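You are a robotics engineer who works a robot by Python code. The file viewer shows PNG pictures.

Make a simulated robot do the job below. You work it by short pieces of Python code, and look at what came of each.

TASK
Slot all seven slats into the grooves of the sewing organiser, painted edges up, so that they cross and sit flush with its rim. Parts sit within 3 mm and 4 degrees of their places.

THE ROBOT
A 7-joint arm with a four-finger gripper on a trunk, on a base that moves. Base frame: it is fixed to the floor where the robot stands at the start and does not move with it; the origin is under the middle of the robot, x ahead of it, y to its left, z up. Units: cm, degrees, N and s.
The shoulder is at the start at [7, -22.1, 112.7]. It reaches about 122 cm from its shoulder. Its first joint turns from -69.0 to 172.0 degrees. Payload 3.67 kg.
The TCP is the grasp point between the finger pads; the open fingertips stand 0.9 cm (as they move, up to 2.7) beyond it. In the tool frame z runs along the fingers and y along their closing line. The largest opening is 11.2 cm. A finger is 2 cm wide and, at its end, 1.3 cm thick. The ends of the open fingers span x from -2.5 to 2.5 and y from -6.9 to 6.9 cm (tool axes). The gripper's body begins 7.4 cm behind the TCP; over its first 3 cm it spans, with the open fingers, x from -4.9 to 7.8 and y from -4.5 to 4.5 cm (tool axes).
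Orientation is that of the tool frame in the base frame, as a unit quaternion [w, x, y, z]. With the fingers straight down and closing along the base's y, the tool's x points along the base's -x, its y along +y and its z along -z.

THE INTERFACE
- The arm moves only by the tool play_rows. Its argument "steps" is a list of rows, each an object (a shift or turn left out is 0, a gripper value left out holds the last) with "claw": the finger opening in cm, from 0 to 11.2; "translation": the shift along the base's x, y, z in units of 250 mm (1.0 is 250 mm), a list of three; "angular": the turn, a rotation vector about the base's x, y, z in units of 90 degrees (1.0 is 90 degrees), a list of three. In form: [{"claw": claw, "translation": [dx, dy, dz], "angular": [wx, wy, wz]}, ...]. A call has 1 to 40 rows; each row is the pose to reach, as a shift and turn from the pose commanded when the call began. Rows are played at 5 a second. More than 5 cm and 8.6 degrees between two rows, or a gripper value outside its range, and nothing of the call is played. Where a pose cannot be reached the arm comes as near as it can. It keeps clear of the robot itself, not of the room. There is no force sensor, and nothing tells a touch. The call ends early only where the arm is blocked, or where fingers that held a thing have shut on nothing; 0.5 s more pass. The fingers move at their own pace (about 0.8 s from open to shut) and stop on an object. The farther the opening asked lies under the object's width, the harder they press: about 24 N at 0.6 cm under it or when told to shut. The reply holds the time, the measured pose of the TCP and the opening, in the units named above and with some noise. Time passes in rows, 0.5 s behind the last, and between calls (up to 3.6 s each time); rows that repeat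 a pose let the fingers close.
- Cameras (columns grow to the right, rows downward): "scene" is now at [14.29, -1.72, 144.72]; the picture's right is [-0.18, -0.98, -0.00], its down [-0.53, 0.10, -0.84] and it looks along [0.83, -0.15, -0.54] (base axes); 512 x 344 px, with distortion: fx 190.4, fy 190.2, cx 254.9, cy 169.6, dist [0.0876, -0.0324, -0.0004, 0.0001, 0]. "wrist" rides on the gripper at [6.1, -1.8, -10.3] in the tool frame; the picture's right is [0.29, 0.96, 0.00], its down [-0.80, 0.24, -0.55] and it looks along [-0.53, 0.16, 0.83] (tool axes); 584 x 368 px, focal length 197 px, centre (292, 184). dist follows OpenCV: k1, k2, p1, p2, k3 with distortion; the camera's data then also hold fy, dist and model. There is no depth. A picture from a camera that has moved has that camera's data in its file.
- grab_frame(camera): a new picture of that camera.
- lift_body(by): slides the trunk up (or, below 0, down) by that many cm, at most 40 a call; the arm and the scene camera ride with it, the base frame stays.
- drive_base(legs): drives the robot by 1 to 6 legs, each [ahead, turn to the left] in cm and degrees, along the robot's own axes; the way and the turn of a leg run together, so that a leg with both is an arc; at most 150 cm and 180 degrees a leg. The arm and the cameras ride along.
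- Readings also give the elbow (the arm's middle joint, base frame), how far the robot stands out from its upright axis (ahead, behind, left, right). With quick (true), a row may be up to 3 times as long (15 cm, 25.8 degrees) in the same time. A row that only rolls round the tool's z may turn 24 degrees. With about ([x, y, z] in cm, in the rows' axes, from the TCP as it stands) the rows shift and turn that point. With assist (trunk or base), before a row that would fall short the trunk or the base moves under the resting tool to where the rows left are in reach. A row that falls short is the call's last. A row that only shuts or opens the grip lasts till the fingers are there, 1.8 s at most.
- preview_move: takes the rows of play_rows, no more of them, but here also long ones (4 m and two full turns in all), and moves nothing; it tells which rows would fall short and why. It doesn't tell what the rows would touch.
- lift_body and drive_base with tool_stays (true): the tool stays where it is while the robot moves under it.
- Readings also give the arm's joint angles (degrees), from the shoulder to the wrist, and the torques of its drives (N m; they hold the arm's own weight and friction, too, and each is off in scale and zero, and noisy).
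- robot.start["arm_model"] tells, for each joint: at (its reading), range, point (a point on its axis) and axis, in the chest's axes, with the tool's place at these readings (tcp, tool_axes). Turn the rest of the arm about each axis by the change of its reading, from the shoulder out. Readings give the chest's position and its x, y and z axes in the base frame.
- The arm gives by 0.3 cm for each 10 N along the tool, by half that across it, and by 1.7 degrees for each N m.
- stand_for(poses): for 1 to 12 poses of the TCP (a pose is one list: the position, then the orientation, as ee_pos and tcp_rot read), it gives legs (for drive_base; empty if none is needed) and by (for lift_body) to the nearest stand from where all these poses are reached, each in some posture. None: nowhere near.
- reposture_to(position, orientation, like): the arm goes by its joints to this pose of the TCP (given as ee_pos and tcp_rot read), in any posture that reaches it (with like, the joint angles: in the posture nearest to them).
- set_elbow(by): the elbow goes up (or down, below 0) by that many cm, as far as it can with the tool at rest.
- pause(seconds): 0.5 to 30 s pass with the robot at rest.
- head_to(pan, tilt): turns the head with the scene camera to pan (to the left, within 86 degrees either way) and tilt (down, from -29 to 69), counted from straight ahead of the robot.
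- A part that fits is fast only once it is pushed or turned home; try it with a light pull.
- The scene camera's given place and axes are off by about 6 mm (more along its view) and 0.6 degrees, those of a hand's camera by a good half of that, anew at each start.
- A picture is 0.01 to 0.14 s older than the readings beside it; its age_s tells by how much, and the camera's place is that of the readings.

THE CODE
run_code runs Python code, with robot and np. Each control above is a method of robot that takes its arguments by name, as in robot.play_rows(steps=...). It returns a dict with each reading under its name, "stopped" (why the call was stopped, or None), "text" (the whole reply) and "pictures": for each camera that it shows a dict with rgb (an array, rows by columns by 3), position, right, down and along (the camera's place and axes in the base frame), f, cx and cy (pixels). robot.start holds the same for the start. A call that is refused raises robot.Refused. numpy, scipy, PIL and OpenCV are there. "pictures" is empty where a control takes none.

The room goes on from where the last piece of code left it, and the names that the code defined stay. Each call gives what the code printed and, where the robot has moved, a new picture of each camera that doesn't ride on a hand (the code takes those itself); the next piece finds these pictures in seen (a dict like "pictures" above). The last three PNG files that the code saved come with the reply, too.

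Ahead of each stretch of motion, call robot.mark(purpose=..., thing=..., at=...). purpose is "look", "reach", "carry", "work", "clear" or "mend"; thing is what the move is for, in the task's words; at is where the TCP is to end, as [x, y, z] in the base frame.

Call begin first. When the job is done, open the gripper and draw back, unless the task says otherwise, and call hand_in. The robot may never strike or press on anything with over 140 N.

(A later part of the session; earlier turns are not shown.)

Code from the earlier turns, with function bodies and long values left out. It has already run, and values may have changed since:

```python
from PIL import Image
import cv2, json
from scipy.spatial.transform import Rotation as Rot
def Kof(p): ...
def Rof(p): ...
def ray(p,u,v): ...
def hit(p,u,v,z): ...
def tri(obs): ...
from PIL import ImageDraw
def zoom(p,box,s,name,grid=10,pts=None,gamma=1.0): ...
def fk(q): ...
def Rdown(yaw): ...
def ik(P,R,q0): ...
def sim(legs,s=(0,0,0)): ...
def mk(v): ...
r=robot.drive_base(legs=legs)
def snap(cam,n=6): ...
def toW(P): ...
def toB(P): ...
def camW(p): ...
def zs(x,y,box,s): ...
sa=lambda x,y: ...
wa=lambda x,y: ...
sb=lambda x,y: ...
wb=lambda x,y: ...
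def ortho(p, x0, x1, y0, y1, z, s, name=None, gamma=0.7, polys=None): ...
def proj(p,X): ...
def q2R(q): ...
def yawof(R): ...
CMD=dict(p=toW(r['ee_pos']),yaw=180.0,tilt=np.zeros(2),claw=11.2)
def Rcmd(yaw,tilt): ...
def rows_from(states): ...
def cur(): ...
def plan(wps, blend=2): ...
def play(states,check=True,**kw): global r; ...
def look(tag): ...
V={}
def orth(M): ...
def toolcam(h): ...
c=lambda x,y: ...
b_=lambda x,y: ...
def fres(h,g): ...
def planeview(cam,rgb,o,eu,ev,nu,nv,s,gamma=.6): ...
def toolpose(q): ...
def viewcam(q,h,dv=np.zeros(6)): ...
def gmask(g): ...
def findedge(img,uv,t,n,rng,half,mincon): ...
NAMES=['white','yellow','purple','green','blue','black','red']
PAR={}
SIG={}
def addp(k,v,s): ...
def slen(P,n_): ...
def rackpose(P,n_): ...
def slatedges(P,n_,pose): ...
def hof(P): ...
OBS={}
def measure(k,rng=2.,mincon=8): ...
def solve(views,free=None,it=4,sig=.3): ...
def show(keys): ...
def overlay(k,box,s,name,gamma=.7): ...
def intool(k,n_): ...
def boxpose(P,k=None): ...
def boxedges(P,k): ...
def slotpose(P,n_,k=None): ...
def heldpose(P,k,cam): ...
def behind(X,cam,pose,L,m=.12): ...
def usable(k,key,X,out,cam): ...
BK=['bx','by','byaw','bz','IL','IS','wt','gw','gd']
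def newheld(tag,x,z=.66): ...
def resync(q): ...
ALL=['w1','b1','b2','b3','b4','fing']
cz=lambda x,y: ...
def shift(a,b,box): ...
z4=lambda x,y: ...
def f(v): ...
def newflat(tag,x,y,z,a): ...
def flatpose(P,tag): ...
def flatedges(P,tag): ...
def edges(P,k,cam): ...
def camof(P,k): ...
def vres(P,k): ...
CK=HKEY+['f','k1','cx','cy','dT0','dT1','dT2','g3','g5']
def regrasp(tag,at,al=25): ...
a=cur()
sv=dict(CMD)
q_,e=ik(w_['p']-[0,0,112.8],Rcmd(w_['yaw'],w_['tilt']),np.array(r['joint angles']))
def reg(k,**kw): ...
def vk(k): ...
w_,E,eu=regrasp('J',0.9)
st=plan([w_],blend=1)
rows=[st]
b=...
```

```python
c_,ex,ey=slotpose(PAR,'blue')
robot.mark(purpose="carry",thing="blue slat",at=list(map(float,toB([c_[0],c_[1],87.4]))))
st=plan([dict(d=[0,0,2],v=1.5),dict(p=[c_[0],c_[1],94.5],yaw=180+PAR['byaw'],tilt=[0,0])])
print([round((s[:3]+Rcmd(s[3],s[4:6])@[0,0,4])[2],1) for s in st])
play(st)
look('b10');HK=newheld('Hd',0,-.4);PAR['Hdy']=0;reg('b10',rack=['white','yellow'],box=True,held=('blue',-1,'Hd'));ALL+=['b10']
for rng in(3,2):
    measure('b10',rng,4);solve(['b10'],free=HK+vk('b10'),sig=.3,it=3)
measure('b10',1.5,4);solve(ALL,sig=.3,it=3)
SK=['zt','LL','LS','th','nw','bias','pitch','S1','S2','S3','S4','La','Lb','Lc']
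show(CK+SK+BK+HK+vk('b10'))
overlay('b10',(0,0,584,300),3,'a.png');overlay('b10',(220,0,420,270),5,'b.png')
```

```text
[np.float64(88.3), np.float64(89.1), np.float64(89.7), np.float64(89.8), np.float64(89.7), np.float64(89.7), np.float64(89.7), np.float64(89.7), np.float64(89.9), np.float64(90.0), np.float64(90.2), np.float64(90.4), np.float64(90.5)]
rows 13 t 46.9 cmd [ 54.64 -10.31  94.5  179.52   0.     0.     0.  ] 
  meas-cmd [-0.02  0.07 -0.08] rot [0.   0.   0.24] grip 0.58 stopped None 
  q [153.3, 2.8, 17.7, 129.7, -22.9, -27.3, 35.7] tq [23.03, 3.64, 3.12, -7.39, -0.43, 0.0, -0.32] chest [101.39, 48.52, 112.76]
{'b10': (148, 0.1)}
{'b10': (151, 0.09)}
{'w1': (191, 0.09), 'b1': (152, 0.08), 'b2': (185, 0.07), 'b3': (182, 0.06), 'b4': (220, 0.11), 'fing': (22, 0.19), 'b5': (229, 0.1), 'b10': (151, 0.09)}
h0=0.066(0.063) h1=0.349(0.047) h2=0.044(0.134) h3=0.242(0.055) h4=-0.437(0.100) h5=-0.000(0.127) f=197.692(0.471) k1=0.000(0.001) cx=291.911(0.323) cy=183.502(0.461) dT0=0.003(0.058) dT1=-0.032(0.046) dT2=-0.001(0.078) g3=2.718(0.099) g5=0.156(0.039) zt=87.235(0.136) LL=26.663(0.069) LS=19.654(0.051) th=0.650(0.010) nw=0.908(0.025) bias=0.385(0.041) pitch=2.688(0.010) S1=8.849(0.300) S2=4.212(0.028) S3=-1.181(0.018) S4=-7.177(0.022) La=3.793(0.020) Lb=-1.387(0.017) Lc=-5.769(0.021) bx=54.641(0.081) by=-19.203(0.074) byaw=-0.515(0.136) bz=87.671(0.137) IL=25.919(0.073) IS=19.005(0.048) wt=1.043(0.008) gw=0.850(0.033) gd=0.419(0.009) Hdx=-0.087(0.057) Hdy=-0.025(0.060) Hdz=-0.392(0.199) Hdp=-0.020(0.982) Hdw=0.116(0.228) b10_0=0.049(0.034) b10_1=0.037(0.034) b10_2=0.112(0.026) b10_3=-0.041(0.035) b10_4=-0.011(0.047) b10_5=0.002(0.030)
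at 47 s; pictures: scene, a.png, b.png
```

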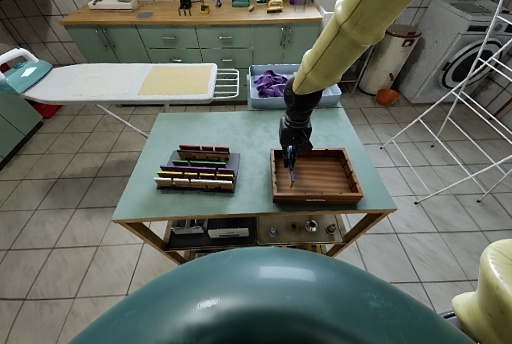

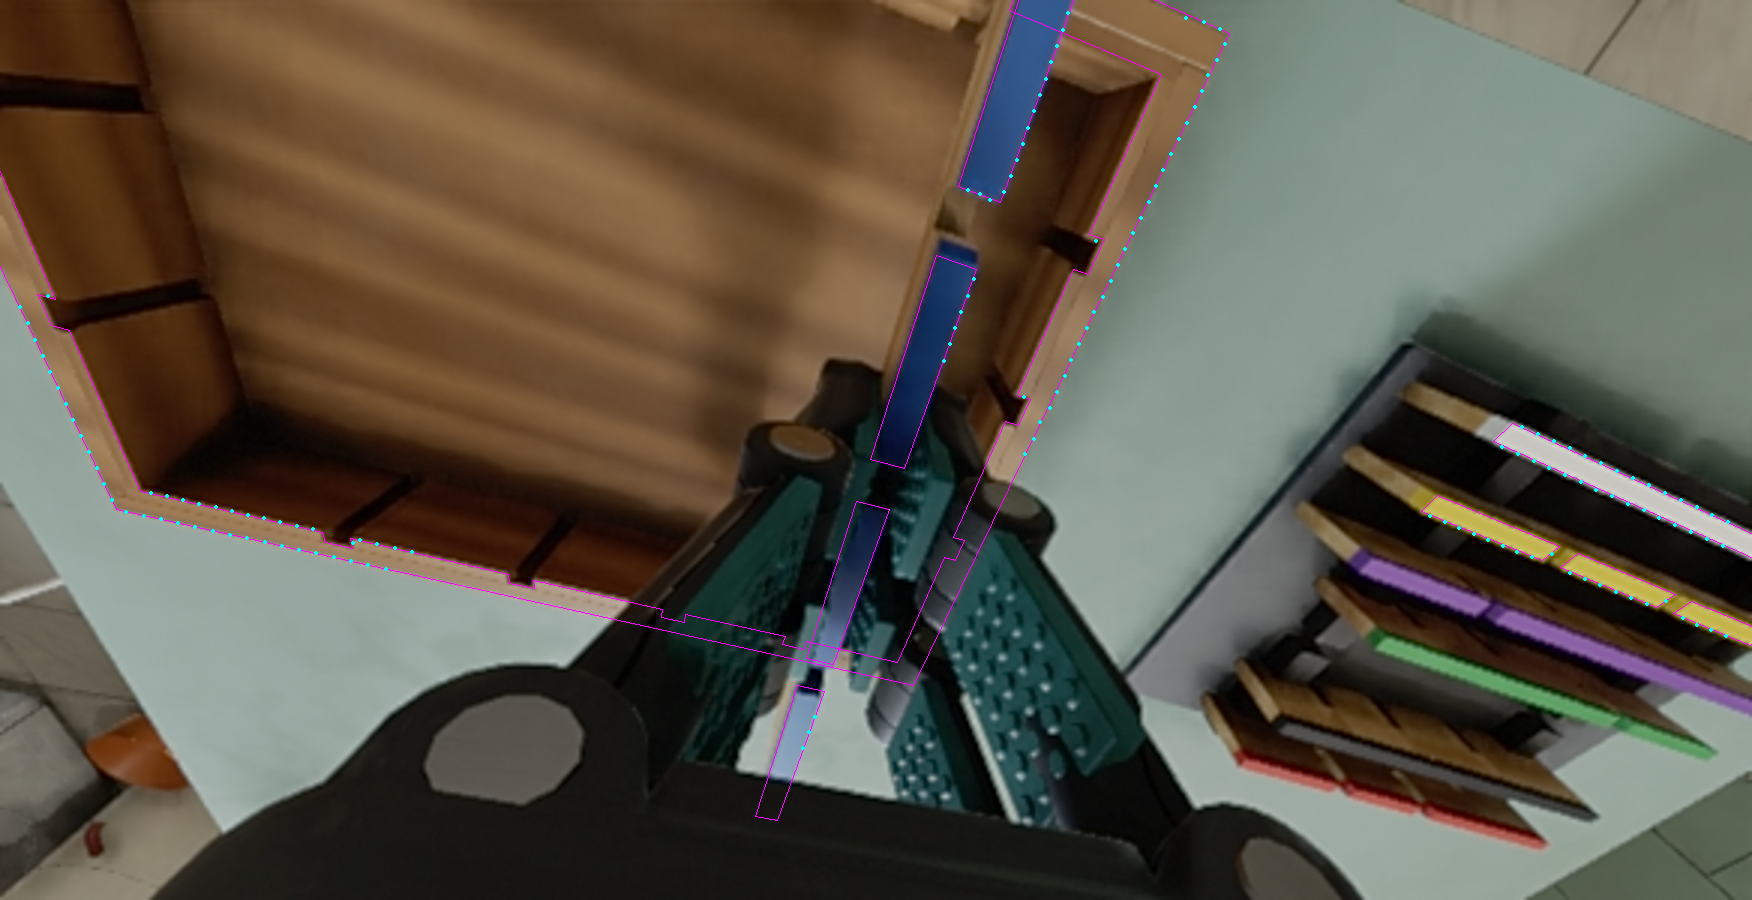

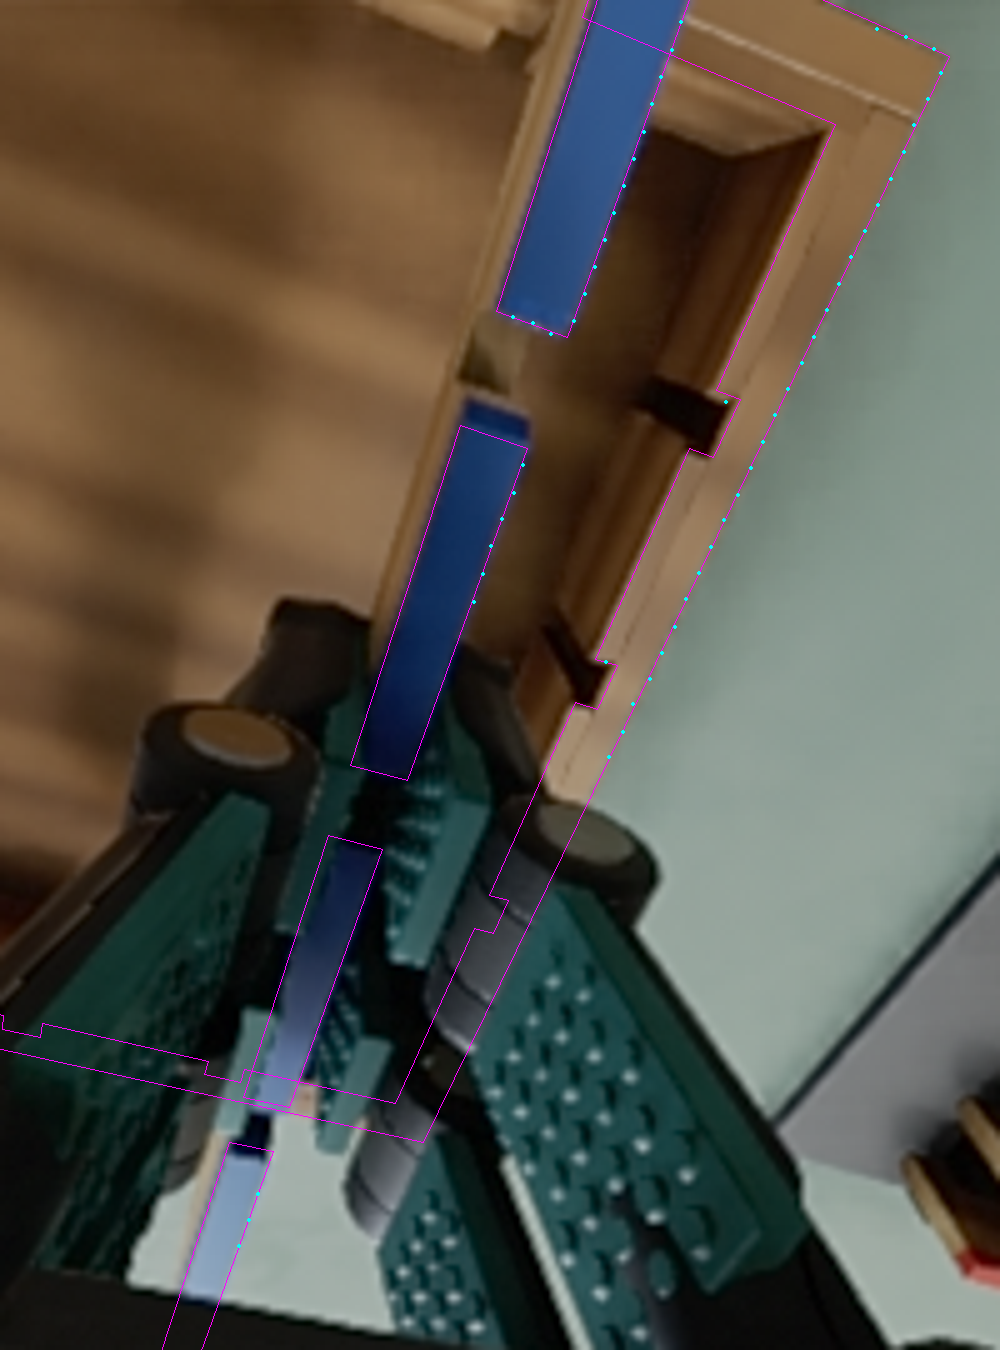

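```python
MC=np.zeros((368,584),np.uint8)
cv2.fillPoly(MC,[(np.array([(0,1040),(160,890),(240,830),(325,780),(400,690),(500,662),(570,665),(738,495),(738,440),(790,412),(815,392),(825,358),(880,362),(965,398),(985,475),(1035,485),(1058,520),(1045,555),(1140,700),(1195,805),(1260,800),(1350,860),(1395,945),(1480,1020),(1530,1104),(0,1104)])/3).astype(np.int32)],1)
MC=cv2.dilate(MC,np.ones((9,9),np.uint8))
_gmask=gmask
def gmask(g): return MC if g<0.8 else _gmask(g)
def measure(k,rng=2.,mincon=4):
    q=V[k];cam=camof(PAR,k);out=[];h=q.get('held')
    for key,(A,B,o) in edges(PAR,k,cam).items():
        ls=np.linspace(0,1,201);X=A+ls[:,None]*(B-A);ok=(X-cam['position'])@cam['along']>2.5
        ls=ls[ok]
        if len(ls)<3: continue
        uv=proj(cam,X[ok]);sl=np.linalg.norm(uv-uv[0],axis=1);Lp=sl[-1]
        if Lp<2.2: continue
        t=(uv[-1]-uv[0])/Lp;n=np.array([-t[1],t[0]]);isheld=bool(h) and key[0]==h[0]
        for sp in(np.linspace(3.5,Lp-3.5,int((Lp-7)/6)+2) if Lp>11 else [Lp/2]):
            l=np.interp(sp,sl,ls);Xs=A+l*(B-A);u=proj(cam,Xs)[0]
            if not(4<u[0]<579 and 4<u[1]<363): continue
            if isheld:
                xt=(Xs-cam['P'])@cam['R'][:,0]
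                if u[1]>255 or (key[1]=='s' and -3.2<xt<2.8): continue
            elif q['mask'][int(u[1]+.5),int(u[0]+.5)]: continue
            if not usable(k,key,Xs,o,cam): continue
            if key[0]=='box' and q.get('flat') in('J',):
                C,el,eu=flatpose(PAR,'J');Y=hit(cam,*u,C[2])-C
                if abs(Y@eu)<2.9 and abs(Y@el)<10.5: continue
            e=findedge(q['rgb'],u,t,n,rng,min(2,Lp*.18),mincon)
            if e: out.append((key,l,u+e[0]*n,n,e[2]))
    OBS[k]=out
V['b4']['mask']=V['b10']['mask']=V['b3']['mask']=MC
ALL+=['b6','b7']
for k in ALL:
    if k!='fing': measure(k,1.5)
solve(ALL,sig=.3,it=3);show(CK+SK+BK+HK+vk('b10'))
def grooveview(k,g,sd,s=70):
    cam=camof(PAR,k);c_,ex,ey=boxpose(PAR,k)
    en,et,dn=(ex,ey,PAR['IS']/2) if g[0]=='S' else (ey,ex,PAR['IL']/2)
    o=c_+et*(PAR[g]+2)+en*sd*(dn+1.5)
    im=planeview(cam,V[k]['rgb'],o,-et,-en*sd,4,3,s,gamma=.7);d=ImageDraw.Draw(im);w_=PAR['gw']/2*s;gd=PAR['gd']*s
    d.line([(0,1.5*s),(2*s-w_,1.5*s),(2*s-w_,1.5*s-gd),(2*s+w_,1.5*s-gd),(2*s+w_,1.5*s),(4*s,1.5*s)],fill=(255,0,255));d.text((3,3),'%s %s %d'%(k,g,sd),fill='red');return im
def tile(ims,n,name):
    w_,h_=ims[0].size;T=Image.new('RGB',(w_*n,h_*((len(ims)+n-1)//n)))
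    for i,m in enumerate(ims): T.paste(m,((i%n)*w_,(i//n)*h_))
    T.save(name)
tile([grooveview(*a,s=90) for a in[('b7','S1',-1),('b4','S1',1),('b5','S1',1),('b6','S1',1),('b7','S2',1),('b5','S2',1),('b7','S3',1),('b10','S4',1),('b6','Lc',1),('b6','Lb',1),('b10','Lc',1),('b10','La',-1)]],4,'a.png')
overlay('b10',(220,0,420,270),5,'b.png')
```

```text
{'w1': (191, 0.09), 'b1': (172, 0.09), 'b2': (183, 0.07), 'b3': (206, 0.06), 'b4': (244, 0.1), 'fing': (22, 0.19), 'b5': (229, 0.11), 'b10': (180, 0.09), 'b6': (196, 0.09), 'b7': (112, 0.29)}
h0=0.073(0.053) h1=0.311(0.042) h2=0.034(0.111) h3=0.264(0.045) h4=-0.385(0.082) h5=0.001(0.105) f=197.892(0.403) k1=-0.000(0.000) cx=291.722(0.290) cy=183.112(0.392) dT0=0.009(0.055) dT1=-0.008(0.043) dT2=0.002(0.075) g3=2.717(0.099) g5=0.159(0.038) zt=87.227(0.112) LL=26.674(0.060) LS=19.665(0.044) th=0.655(0.009) nw=0.902(0.024) bias=0.380(0.037) pitch=2.690(0.009) S1=8.833(0.045) S2=4.209(0.026) S3=-1.181(0.014) S4=-7.194(0.019) La=3.800(0.017) Lb=-1.378(0.015) Lc=-5.754(0.019) bx=54.663(0.067) by=-19.261(0.061) byaw=-0.464(0.112) bz=87.661(0.112) IL=25.970(0.060) IS=19.028(0.039) wt=1.044(0.007) gw=0.890(0.030) gd=0.426(0.005) Hdx=-0.068(0.048) Hdy=-0.049(0.038) Hdz=-0.377(0.111) Hdp=0.325(0.516) Hdw=0.033(0.153) b10_0=0.053(0.029) b10_1=0.017(0.028) b10_2=0.113(0.022) b10_3=-0.041(0.033) b10_4=-0.032(0.046) b10_5=0.013(0.027)
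at 47 s; pictures: a.png, b.png
```

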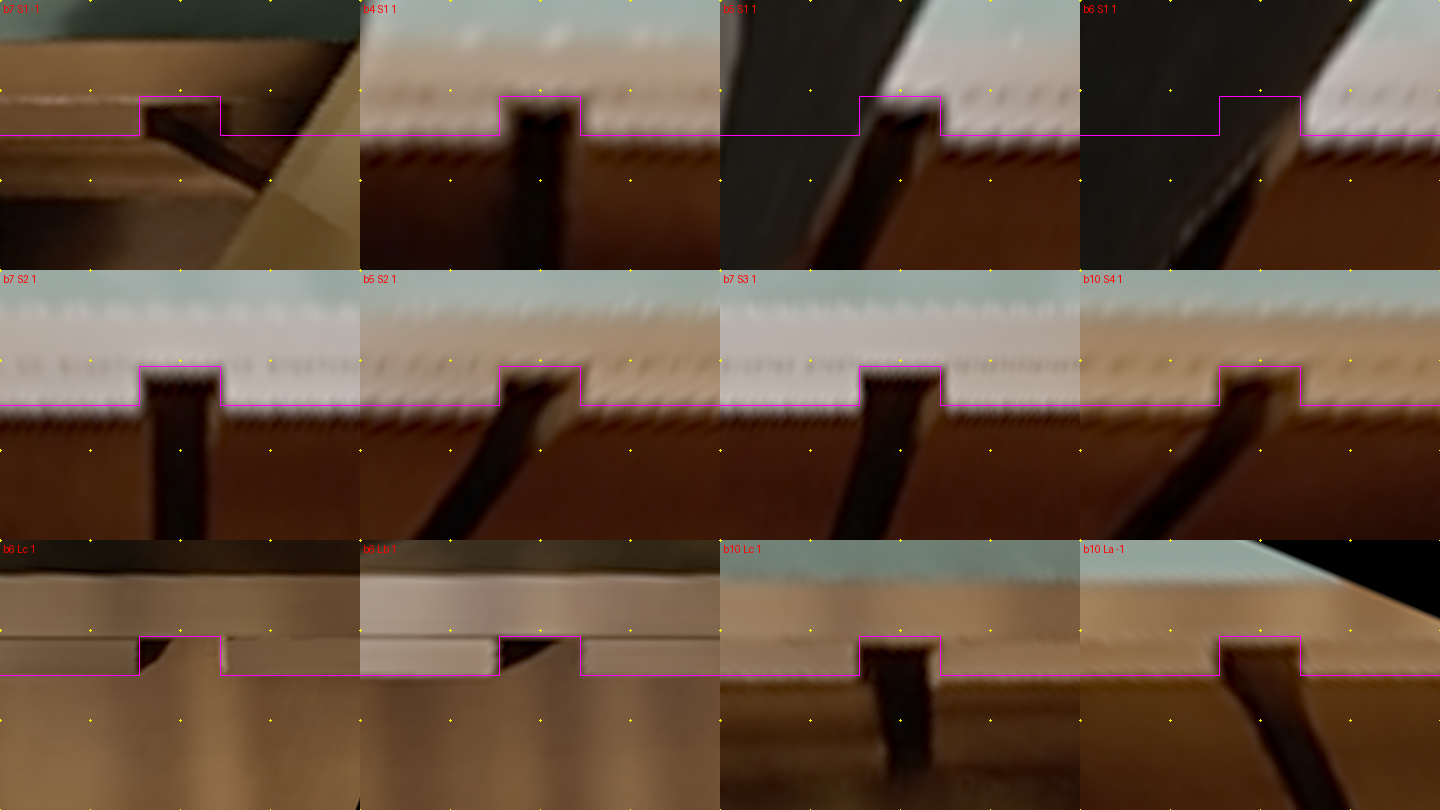

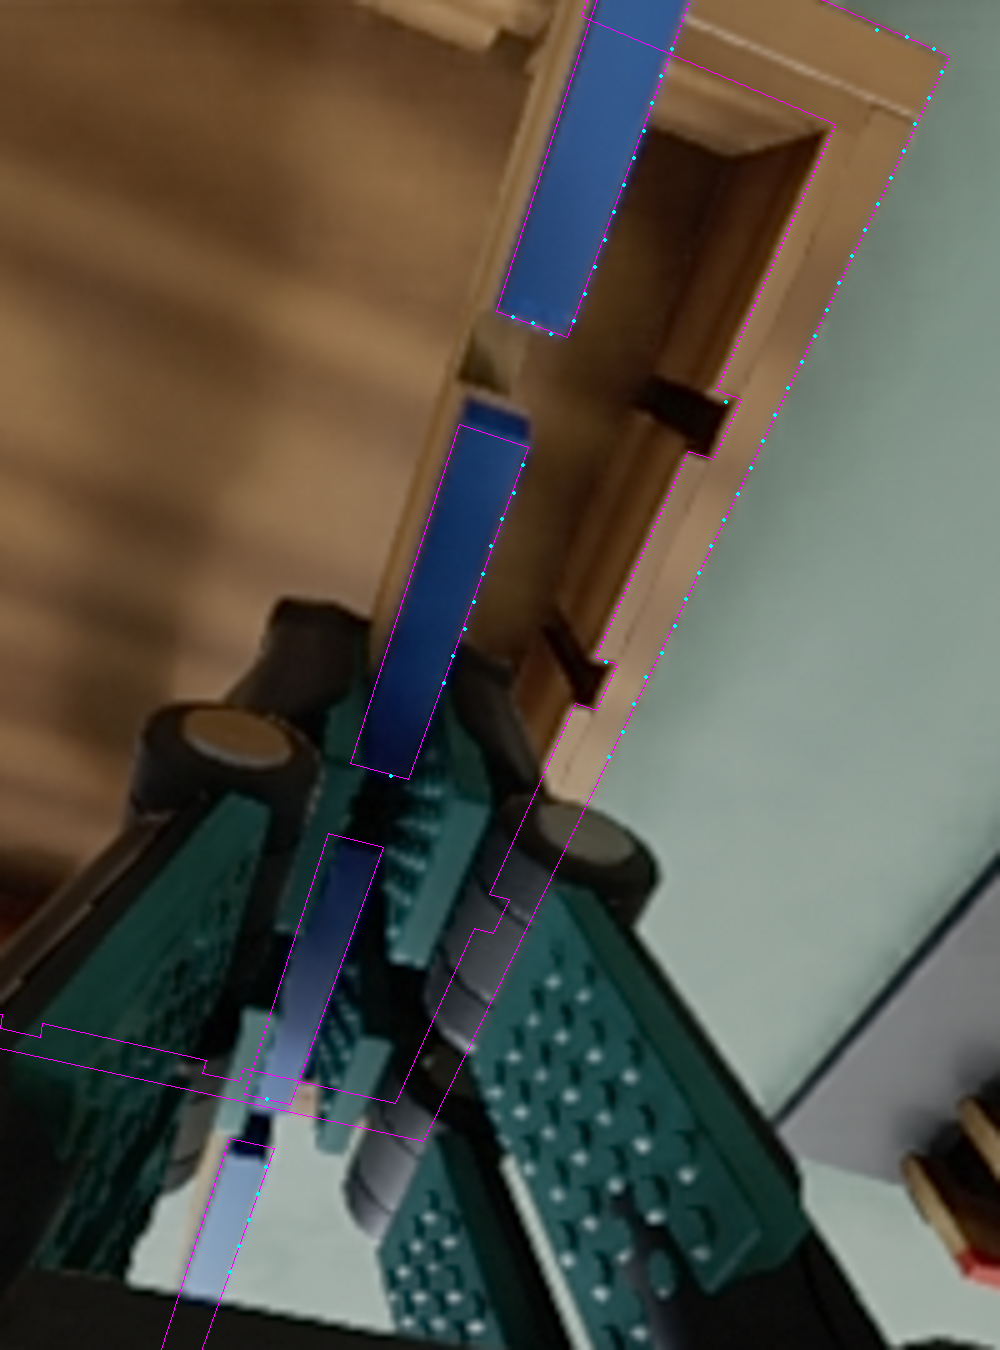

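```python
SH=4.35
def err(k):
    cam=camof(PAR,k);n_=V[k]['held'][0];c_,ex,ey=heldpose(PAR,k,cam);ez=np.cross(ex,ey);T,tx,ty=slotpose(PAR,n_,k)
    bot=c_-ez*SH;d=bot-T;ya=np.degrees(np.arctan2(np.cross(ty,ey)[2],ty@ey))
    tl=np.degrees(np.cross([0,0,1],-cam['R'][:,2]))[:2];sl=np.degrees(np.cross([0,0,1],ez))[:2]
    print('%s bottom edge off slot: dx %.3f dy %.3f height %.3f yaw %.2f | tool tilt'%(n_,d[0],d[1],d[2],ya),tl,'slat tilt',sl,'pose-cmd',cam['P']-V[k]['cmd'][:3])
    return d,ya,tl,bot,cam
def corrected(k,h,gain=1.):
    # waypoint that brings the slat's bottom edge to height h over the rim
    d,ya,tl,bot,cam=err(k);dR=Rot.from_rotvec(-np.radians([tl[0],tl[1],ya])*gain).as_matrix();arm=bot-cam['P']
    sh=-(dR@arm-arm)-np.r_[d[:2]*gain,d[2]-h]
    return dict(p=CMD['p']+sh,yaw=CMD['yaw']-ya*gain,tilt=CMD['tilt']-tl*gain)
def fitview(k,free=[],rngs=(3,2,1.5)):
    for rng in rngs:
        measure(k,rng);solve([k],free=list(free)+vk(k),sig=.3,it=3)
    show(list(free)+vk(k))
w_=corrected('b10',.5);w_['v']=1.2
play(plan([w_],blend=1))
look('b11');reg('b11',rack=['white','yellow'],box=True,held=('blue',-1,'Hd'));fitview('b11',HK);err('b11')
overlay('b11',(0,0,584,300),3,'a.png')
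```

```text
blue bottom edge off slot: dx -0.060 dy 0.077 height 2.827 yaw 0.25 | tool tilt [ 0.12 -0.06] slat tilt [0.12 0.27] pose-cmd [-0.02 -0.   -0.04]
rows 3 t 47.8 cmd [ 54.71 -10.37  92.17 179.27  -0.12   0.06   0.  ] 
  meas-cmd [-0.07  0.14  0.01] rot [ 0.21  0.01 -0.17] grip 0.58 stopped None 
  q [151.0, 1.5, 16.9, 129.7, -23.0, -24.4, 36.2] tq [24.38, 4.01, 2.53, -6.34, -0.36, 0.02, -0.27] chest [101.43, 48.55, 112.77]
{'b11': (153, 0.11)}
{'b11': (153, 0.11)}
{'b11': (152, 0.1)}
Hdx=-0.078(0.007) Hdy=-0.067(0.008) Hdz=-0.450(0.033) Hdp=-1.633(0.540) Hdw=0.447(0.112) b11_0=0.095(0.008) b11_1=-0.019(0.008) b11_2=0.094(0.010) b11_3=0.016(0.027) b11_4=-0.022(0.047) b11_5=0.067(0.014)
blue bottom edge off slot: dx 0.181 dy 0.067 height 0.629 yaw -0.70 | tool tilt [ 0.1  -0.01] slat tilt [ 0.07 -1.65] pose-cmd [0.   0.08 0.01]
at 48 s; pictures: scene, a.png
```

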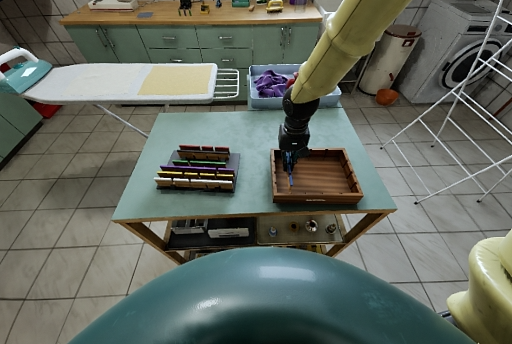

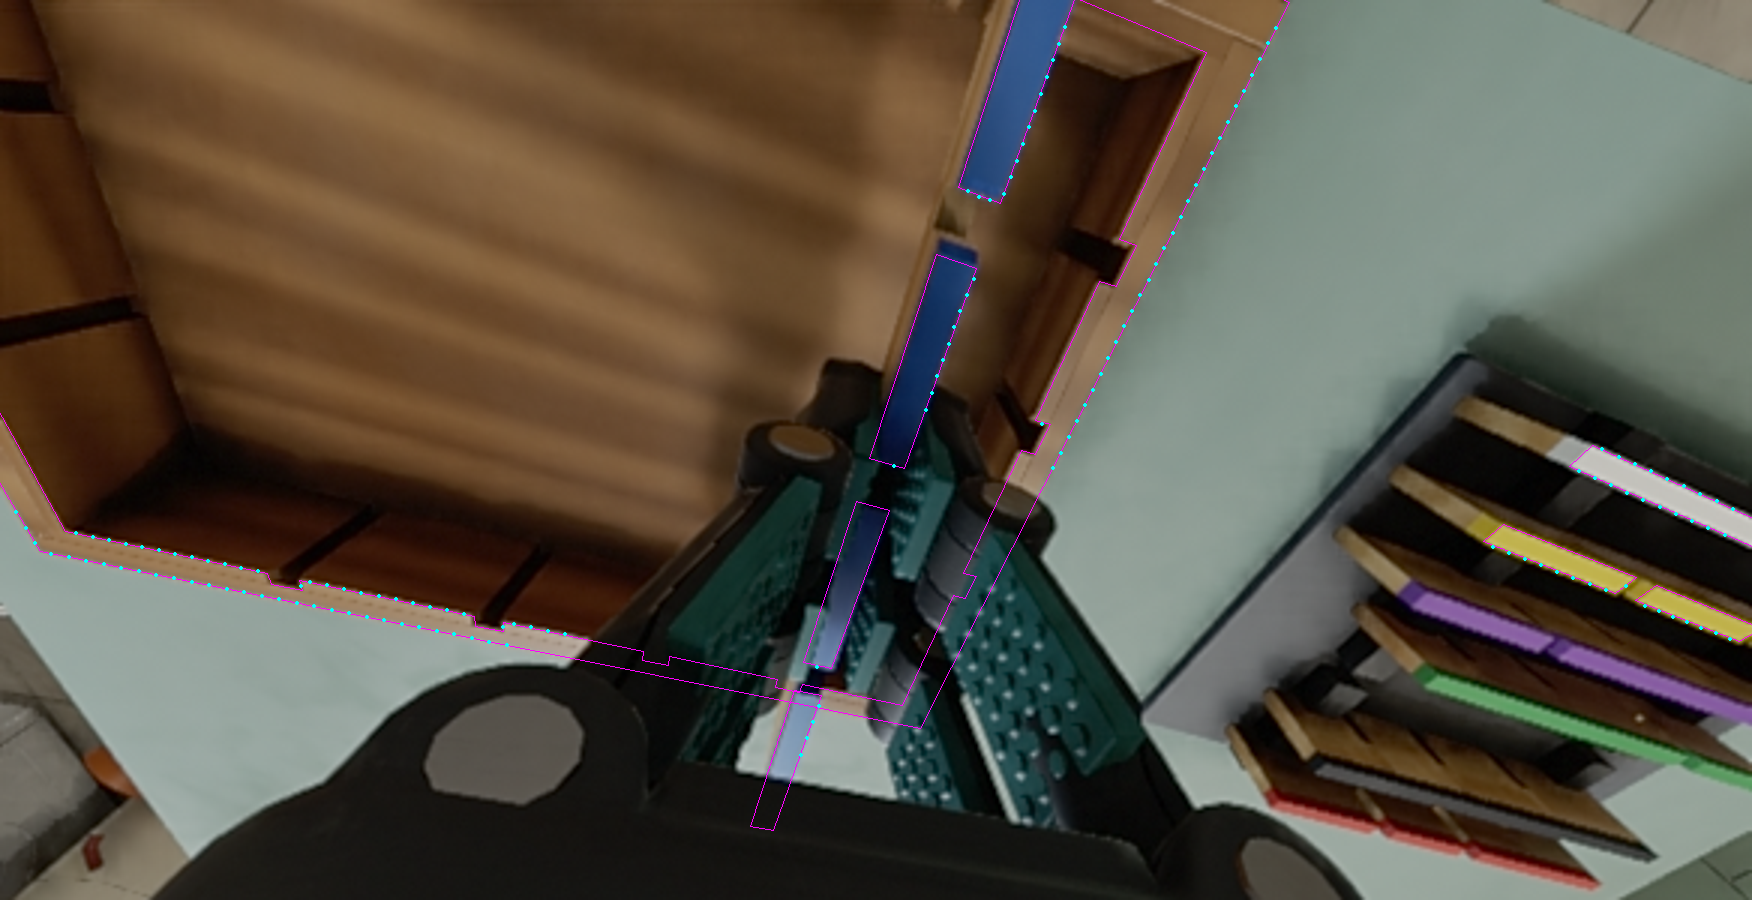

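```python
SIG['Hdp']=.3;SIG['Hdw']=.1
PAR.update(Hdp=0,Hdw=0,Hdz=-.38);measure('b11',1.2);ALL+=['b11']
solve(ALL,sig=.3,it=3);show(HK+vk('b11')+BK+['S1']);err('b10');err('b11')
print(np.abs(V['b10']['rgb']-V['b11']['rgb'])[60:90,315:330].mean(), shift(V['b10'],V['b11'],(313,50,327,100)))
```

```text
{'w1': (191, 0.09), 'b1': (172, 0.1), 'b2': (183, 0.07), 'b3': (206, 0.06), 'b4': (244, 0.11), 'fing': (22, 0.2), 'b5': (229, 0.11), 'b10': (180, 0.1), 'b6': (196, 0.09), 'b7': (112, 0.27), 'b11': (153, 0.09)}
Hdx=-0.079(0.043) Hdy=-0.033(0.036) Hdz=-0.364(0.110) Hdp=0.146(0.239) Hdw=0.057(0.077) b11_0=0.080(0.024) b11_1=-0.010(0.025) b11_2=0.091(0.020) b11_3=0.008(0.032) b11_4=-0.020(0.047) b11_5=0.050(0.025) bx=54.664(0.052) by=-19.242(0.058) byaw=-0.429(0.082) bz=87.661(0.111) IL=25.984(0.057) IS=19.016(0.038) wt=1.041(0.006) gw=0.905(0.028) gd=0.426(0.005) S1=8.829(0.044)
blue bottom edge off slot: dx -0.048 dy 0.085 height 2.814 yaw 0.16 | tool tilt [ 0.11 -0.05] slat tilt [0.11 0.1 ] pose-cmd [-0.03  0.   -0.04]
blue bottom edge off slot: dx 0.037 dy 0.099 height 0.535 yaw -0.36 | tool tilt [ 0.09 -0.01] slat tilt [0.09 0.13] pose-cmd [-0.01  0.09  0.01]
3.204074074074074 [-0.14 -0.04]
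at 48 s; pictures: none, as the robot has not moved
```

```python
w_=corrected('b11',.2,.8);w_['n']=2
play(plan([w_,dict(d=[0,0,-.9],v=.4)],blend=1))
look('b12');reg('b12',rack=['white','yellow'],box=True,held=('blue',-1,'Hd'));fitview('b12');err('b12')
print(shift(V['b11'],V['b12'],(313,50,327,100)))
overlay('b12',(0,0,584,300),3,'a.png');zoom(snap('scene'),(250,110,390,220),8,'b.png',gamma=.8)
```

```text
blue bottom edge off slot: dx 0.037 dy 0.099 height 0.535 yaw -0.36 | tool tilt [ 0.09 -0.01] slat tilt [0.09 0.13] pose-cmd [-0.01  0.09  0.01]
rows 6 t 49.3 cmd [ 54.68 -10.45  90.94 179.55  -0.19   0.07   0.  ] 
  meas-cmd [ 0.19 -0.03 -0.02] rot [ 0.1  -0.14 -0.21] grip 0.58 stopped None 
  q [149.9, 0.9, 16.4, 129.8, -23.3, -23.0, 36.1] tq [24.13, 3.98, 2.28, -5.83, -0.33, 0.32, -0.24] chest [101.41, 48.54, 112.77]
{'b12': (140, 0.09)}
{'b12': (140, 0.08)}
{'b12': (140, 0.08)}
b12_0=0.055(0.010) b12_1=-0.065(0.009) b12_2=-0.031(0.011) b12_3=0.008(0.029) b12_4=0.007(0.046) b12_5=0.032(0.022)
blue bottom edge off slot: dx 0.024 dy -0.069 height -0.599 yaw -0.23 | tool tilt [0.05 0.02] slat tilt [0.06 0.17] pose-cmd [ 0.01 -0.    0.11]
[-0.58 -0.28]
at 49 s; pictures: scene, a.png, b.png
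```

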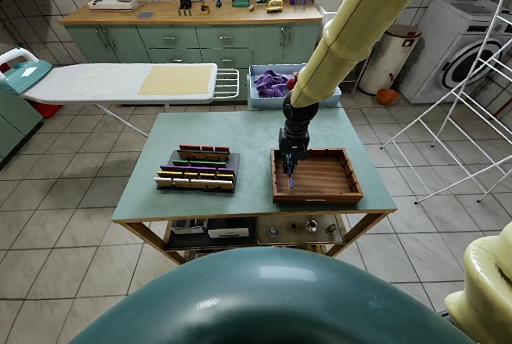

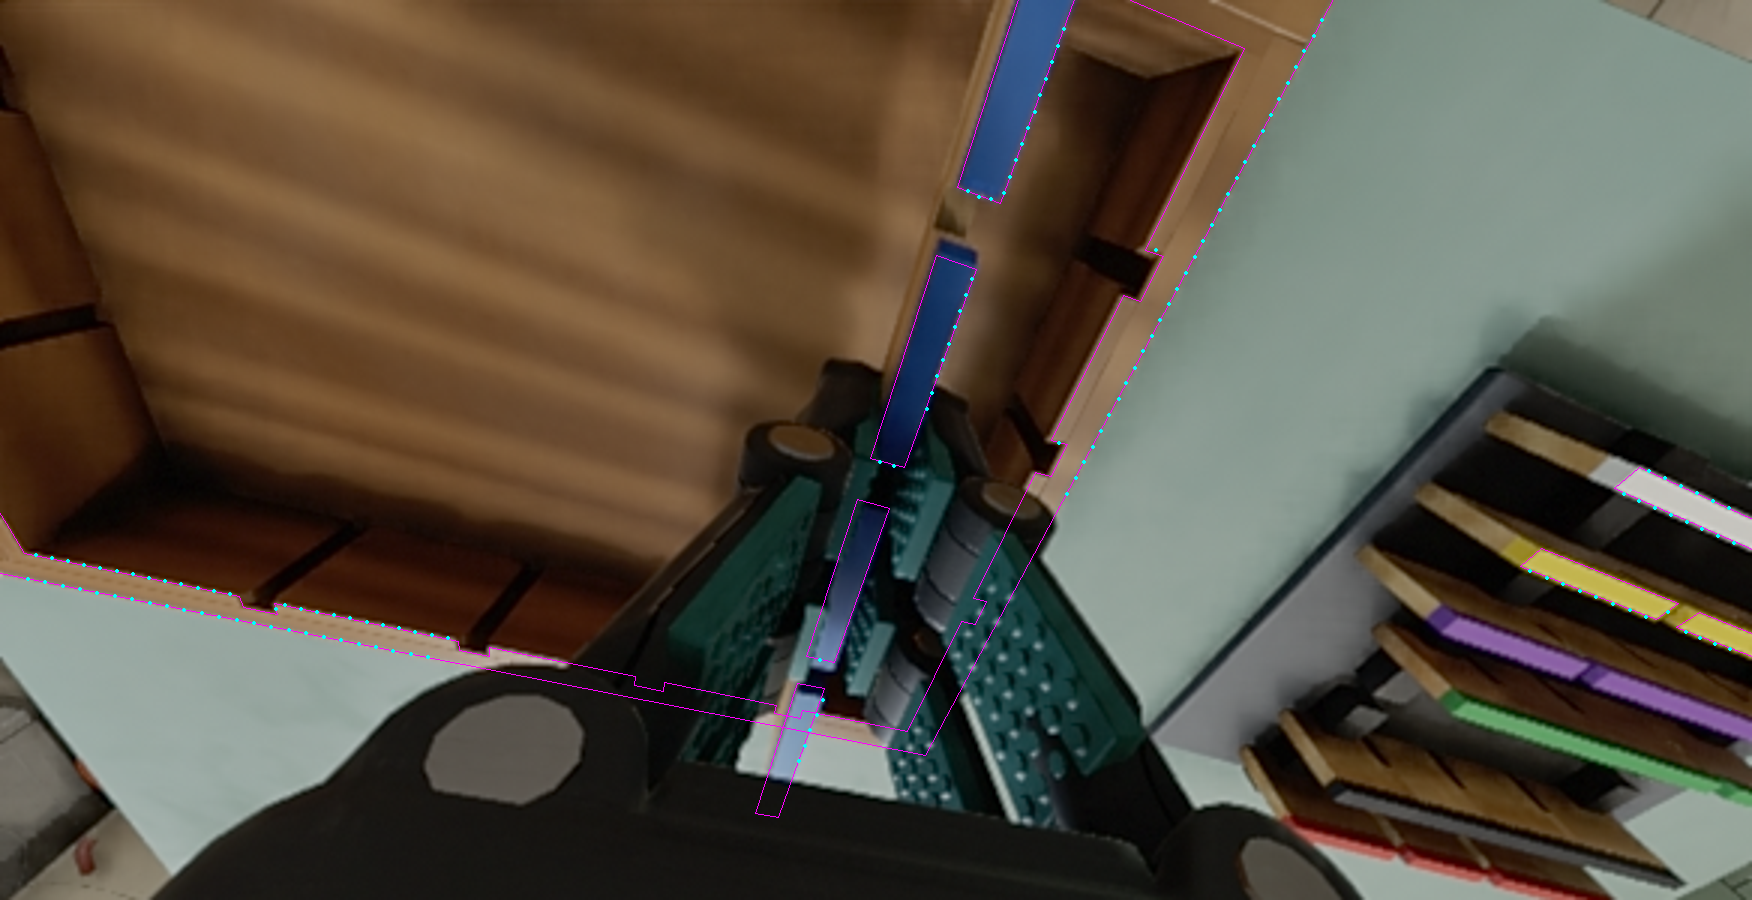

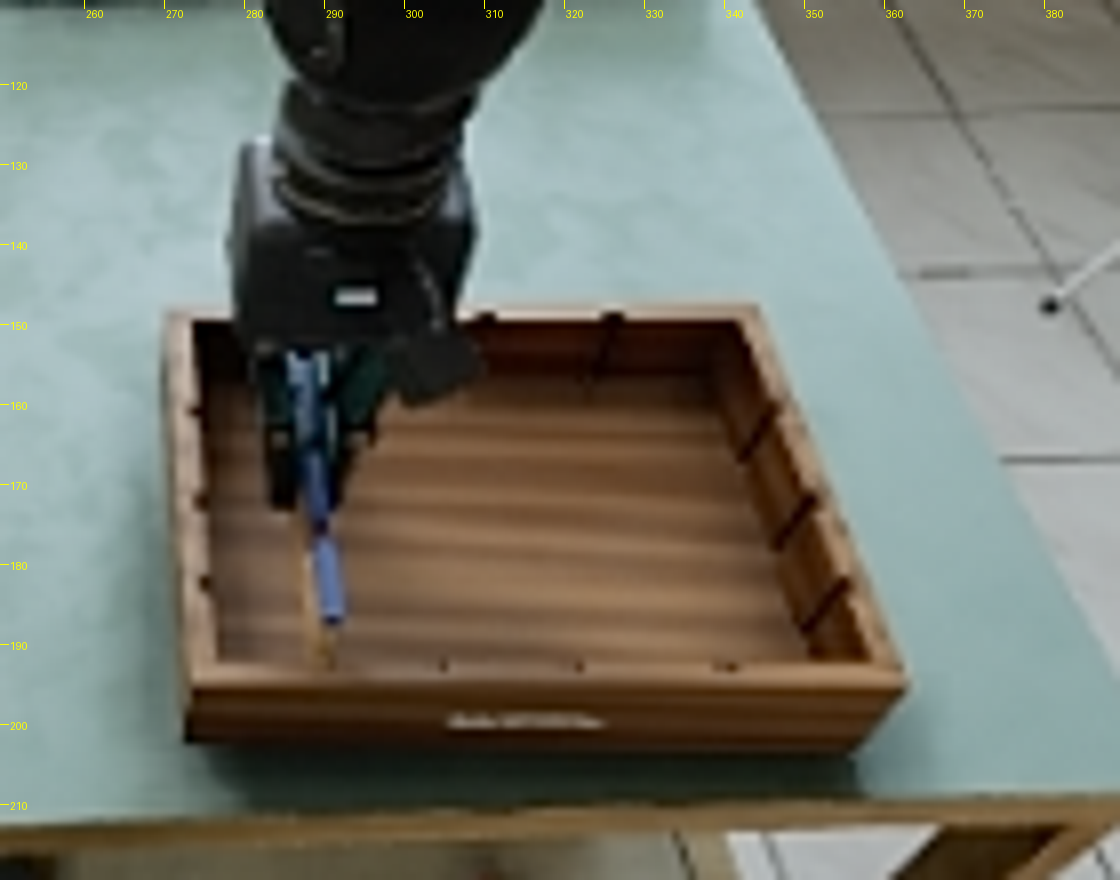

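```python
play(plan([dict(d=[0,.04,-3.3],v=1.1,yaw=CMD['yaw']+.08),dict(d=[0,0,-.45],v=.4)],blend=1))
look('b13');reg('b13',rack=['white','yellow'],box=True,held=('blue',-1,'Hd'));fitview('b13');err('b13')
overlay('b13',(0,0,584,300),3,'a.png');zoom(snap('scene'),(250,110,390,220),8,'b.png',gamma=.8)
```

```text
rows 6 t 50.9 cmd [ 54.68 -10.41  87.19 179.63  -0.19   0.07   0.  ] 
  meas-cmd [ 0.14  0.03 -0.1 ] rot [ 0.12  0.02 -0.29] grip 0.58 stopped None 
  q [145.7, -1.3, 15.0, 129.6, -23.6, -18.4, 36.3] tq [25.56, 5.07, 1.27, -5.0, -0.46, 0.14, -0.3] chest [101.41, 48.55, 112.76]
{'b13': (110, 0.09)}
{'b13': (110, 0.07)}
{'b13': (110, 0.08)}
b13_0=0.094(0.008) b13_1=-0.079(0.011) b13_2=-0.055(0.012) b13_3=-0.004(0.041) b13_4=-0.027(0.044) b13_5=0.029(0.027)
blue bottom edge off slot: dx 0.038 dy -0.097 height -4.525 yaw -0.14 | tool tilt [0.13 0.13] slat tilt [0.13 0.27] pose-cmd [ 0.03 -0.08 -0.07]
at 51 s; pictures: scene, a.png, b.png
```

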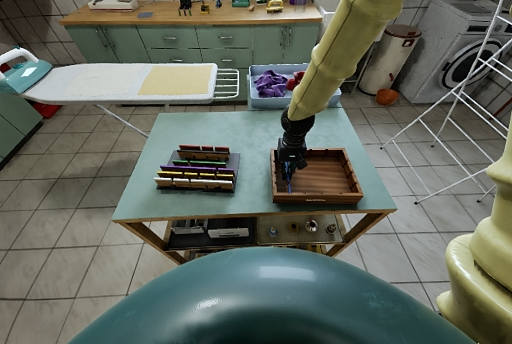

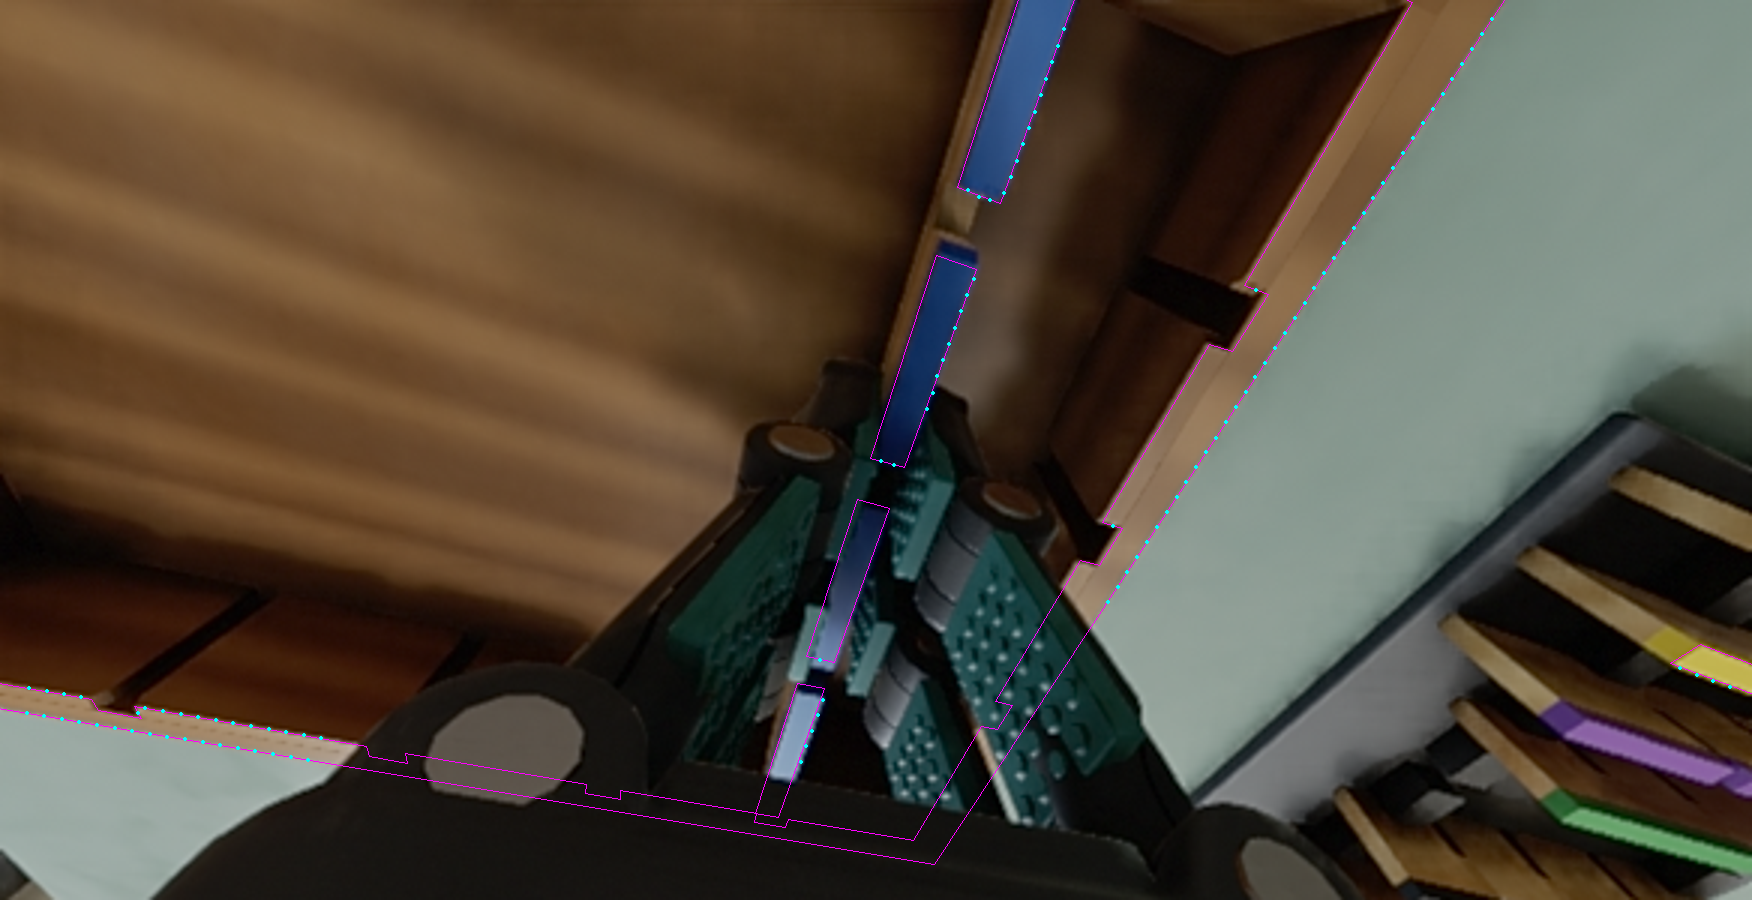

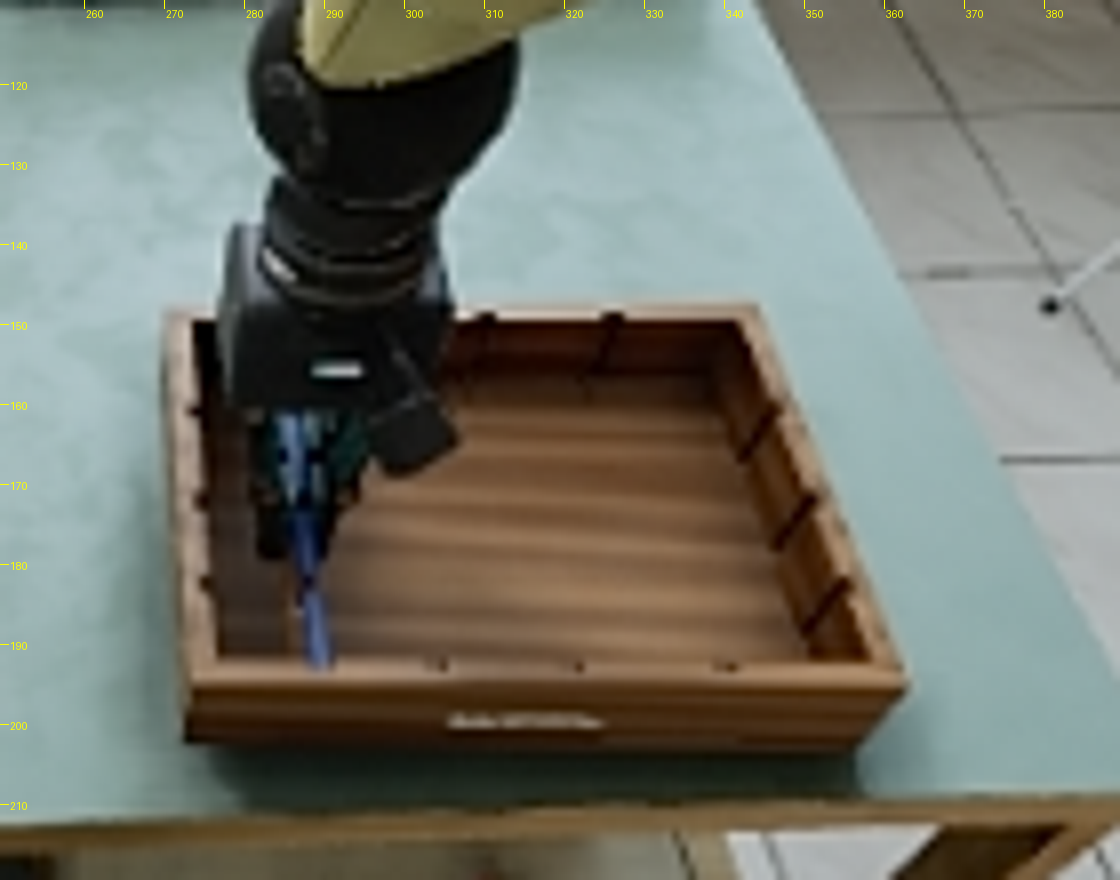

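```python
print(r['text'])
def S(p,z,yaw): return np.r_[p[0],p[1],z,yaw,0,0,1.3]
def seq(items):
    out=[S(CMD['p'],95,CMD['yaw'])]
    for n_,y0,y1 in items:
        a=rackpose(PAR,n_)[0];b=slotpose(PAR,n_)[0]
        prev=out[-1];out+=[S(a,95,y0-4),S(a,87,y0-4),S(a,95,y0-4),S((a+b)/2,95,(y0+y1)/2),S(b,95,y1),S(b,87,y1),S(b,95,y1)]
    return out
for it in([('yellow',90,90),('red',90,180),('white',90,270)],[('yellow',270,270),('red',270,360),('white',270,90)],[('green',270,180),('purple',270,270),('black',270,180)]):
    try: print(it,robot.preview_move(steps=rows_from(seq(it)))['text'])
    except Exception as e: print(it,e)
```

```text
t: 50.9
ee_pos: [104.97, -7.2, 87.09]
tcp_rot: [-0.001, 0.617, 0.787, 0.0]
grip_width: 0.58
joint angles: [145.7, -1.3, 15.0, 129.6, -23.6, -18.4, 36.3]
joint torques: [25.56, 5.07, 1.27, -5.0, -0.46, 0.14, -0.3]
elbow: [91.68, 5.58, 153.68]
joints allow a turn about the tool's z of: [100.0, -250.0]
trunk travel left (down, up): [-57.6, 26.4]
robot x, y, heading: [101.23, 48.43, -75.4]
stands out: [61.6, 28.0, 30.0, 30.0]
chest position: [101.41, 48.55, 112.76]
chest axes: [[0.2497, -0.9683, -0.0001], [0.9683, 0.2497, 0.0003], [-0.0002, -0.0002, 1.0]]
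head pan, tilt: [0.0, 52.0]
[('yellow', 90, 90), ('red', 90, 180), ('white', 90, 270)] every row is in reach
[('yellow', 270, 270), ('red', 270, 360), ('white', 270, 90)] every row is in reach
[('green', 270, 180), ('purple', 270, 270), ('black', 270, 180)] every row is in reach
at 51 s; pictures: scene
```

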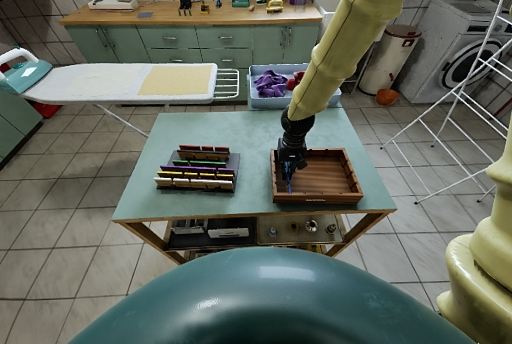

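```python
def release(n_,z=92.3,g=1.35):
    robot.mark(purpose="clear",thing=n_+" slat",at=list(map(float,toB([*CMD['p'][:2],z]))))
    b=cur();b[6]=g;sv=dict(CMD);CMD['claw']=g;st=plan([dict(z=z,v=2.2)],blend=1);CMD.update(sv);play(np.vstack([b,st]))
release('blue')
INRACK=[n for n in NAMES if n!='blue'];PLACED=['blue']
def placedpose(P,n_,k=None):
    c_,ex,ey=slotpose(P,n_,k);Z=np.array([0,0,1.]);ey2=ey+Z*np.radians(P[n_+'Pp'])+ex*np.radians(P[n_+'Pw'])
    return c_+ex*P[n_+'Px']+ey*P[n_+'Py']+Z*P[n_+'Pz'],ex,ey2
def PK(n_): return [n_+'P'+c for c in 'xyzpw']
for n_ in NAMES:
    for k,s_ in zip(PK(n_),(.04,.06,.5,.3,.15)): addp(k,0,s_)
_edges2=edges
def edges(P,k,cam):
    E=_edges2(P,k,cam)
    for n_ in V[k].get('placed',[]): E.update(slatedges(P,n_,placedpose(P,n_,k)))
    return E
look('b14');reg('b14',rack=['white','yellow'],box=True,placed=PLACED[:]);fitview('b14',PK('blue'));ALL.append('b14')
overlay('b14',(0,0,584,300),3,'a.png')
assert abs(PAR['bluePz'])<.5
def goto_rack(n_,yaw,off=0):
    c_,ex,ey=rackpose(PAR,n_);gp=c_+off*ey
    robot.mark(purpose="reach",thing=n_+" slat",at=list(map(float,toB([gp[0],gp[1],PAR['zt']-.3]))))
    play(plan([dict(p=[gp[0],gp[1],93.5],yaw=yaw+PAR['ryaw'],tilt=[0,0]),dict(z=91.2,v=2)]))
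goto_rack('yellow',90)
look('y1');reg('y1',rack=INRACK[:]);fitview('y1',rngs=(5,3,2,1.5));intool('y1','yellow');overlay('y1',(0,0,584,300),3,'b.png')
```

```text
rows 5 t 52.8 cmd [ 54.68 -10.41  92.3  179.63  -0.19   0.07   1.35] 
  meas-cmd [-0.1  -0.02 -0.08] rot [ 0.12  0.02 -0.29] grip 1.39 stopped None 
  q [151.2, 1.7, 16.8, 129.7, -23.0, -24.7, 35.8] tq [24.04, 4.55, 1.96, -6.57, -0.44, 0.02, -0.33] chest [101.35, 48.56, 112.83]
{'b14': (137, 0.08)}
{'b14': (136, 0.08)}
{'b14': (136, 0.08)}
bluePx=0.035(0.015) bluePy=0.081(0.017) bluePz=-0.152(0.091) bluePp=-0.064(0.294) bluePw=0.117(0.087) b14_0=0.048(0.008) b14_1=0.050(0.008) b14_2=0.001(0.009) b14_3=-0.032(0.025) b14_4=-0.016(0.046) b14_5=0.008(0.014)
rows 15 t 58.5 cmd [53.52 21.93 91.2  85.89  0.    0.    1.35] 
  meas-cmd [ 0.06  0.   -0.21] rot [ 0.13  0.09 -0.02] grip 1.39 stopped None 
  q [140.8, -14.3, 44.5, 109.0, -30.3, -37.1, 162.5] tq [25.59, 25.01, 5.72, -8.02, -0.41, 0.13, -0.36] chest [101.38, 48.57, 112.86]
{'y1': (171, 0.25)}
{'y1': (169, 0.22)}
{'y1': (168, 0.24)}
{'y1': (168, 0.23)}
y1_0=0.097(0.004) y1_1=-0.002(0.008) y1_2=-0.064(0.010) y1_3=-0.053(0.041) y1_4=0.064(0.037) y1_5=0.007(0.027)
tips: across 0.114 along -0.140 above 1.195 yaw err 0.16 tool z [-0.16  0.03] pose-cmd [ 0.09 -0.13 -0.09]
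at 58 s; pictures: scene, a.png, b.png
```

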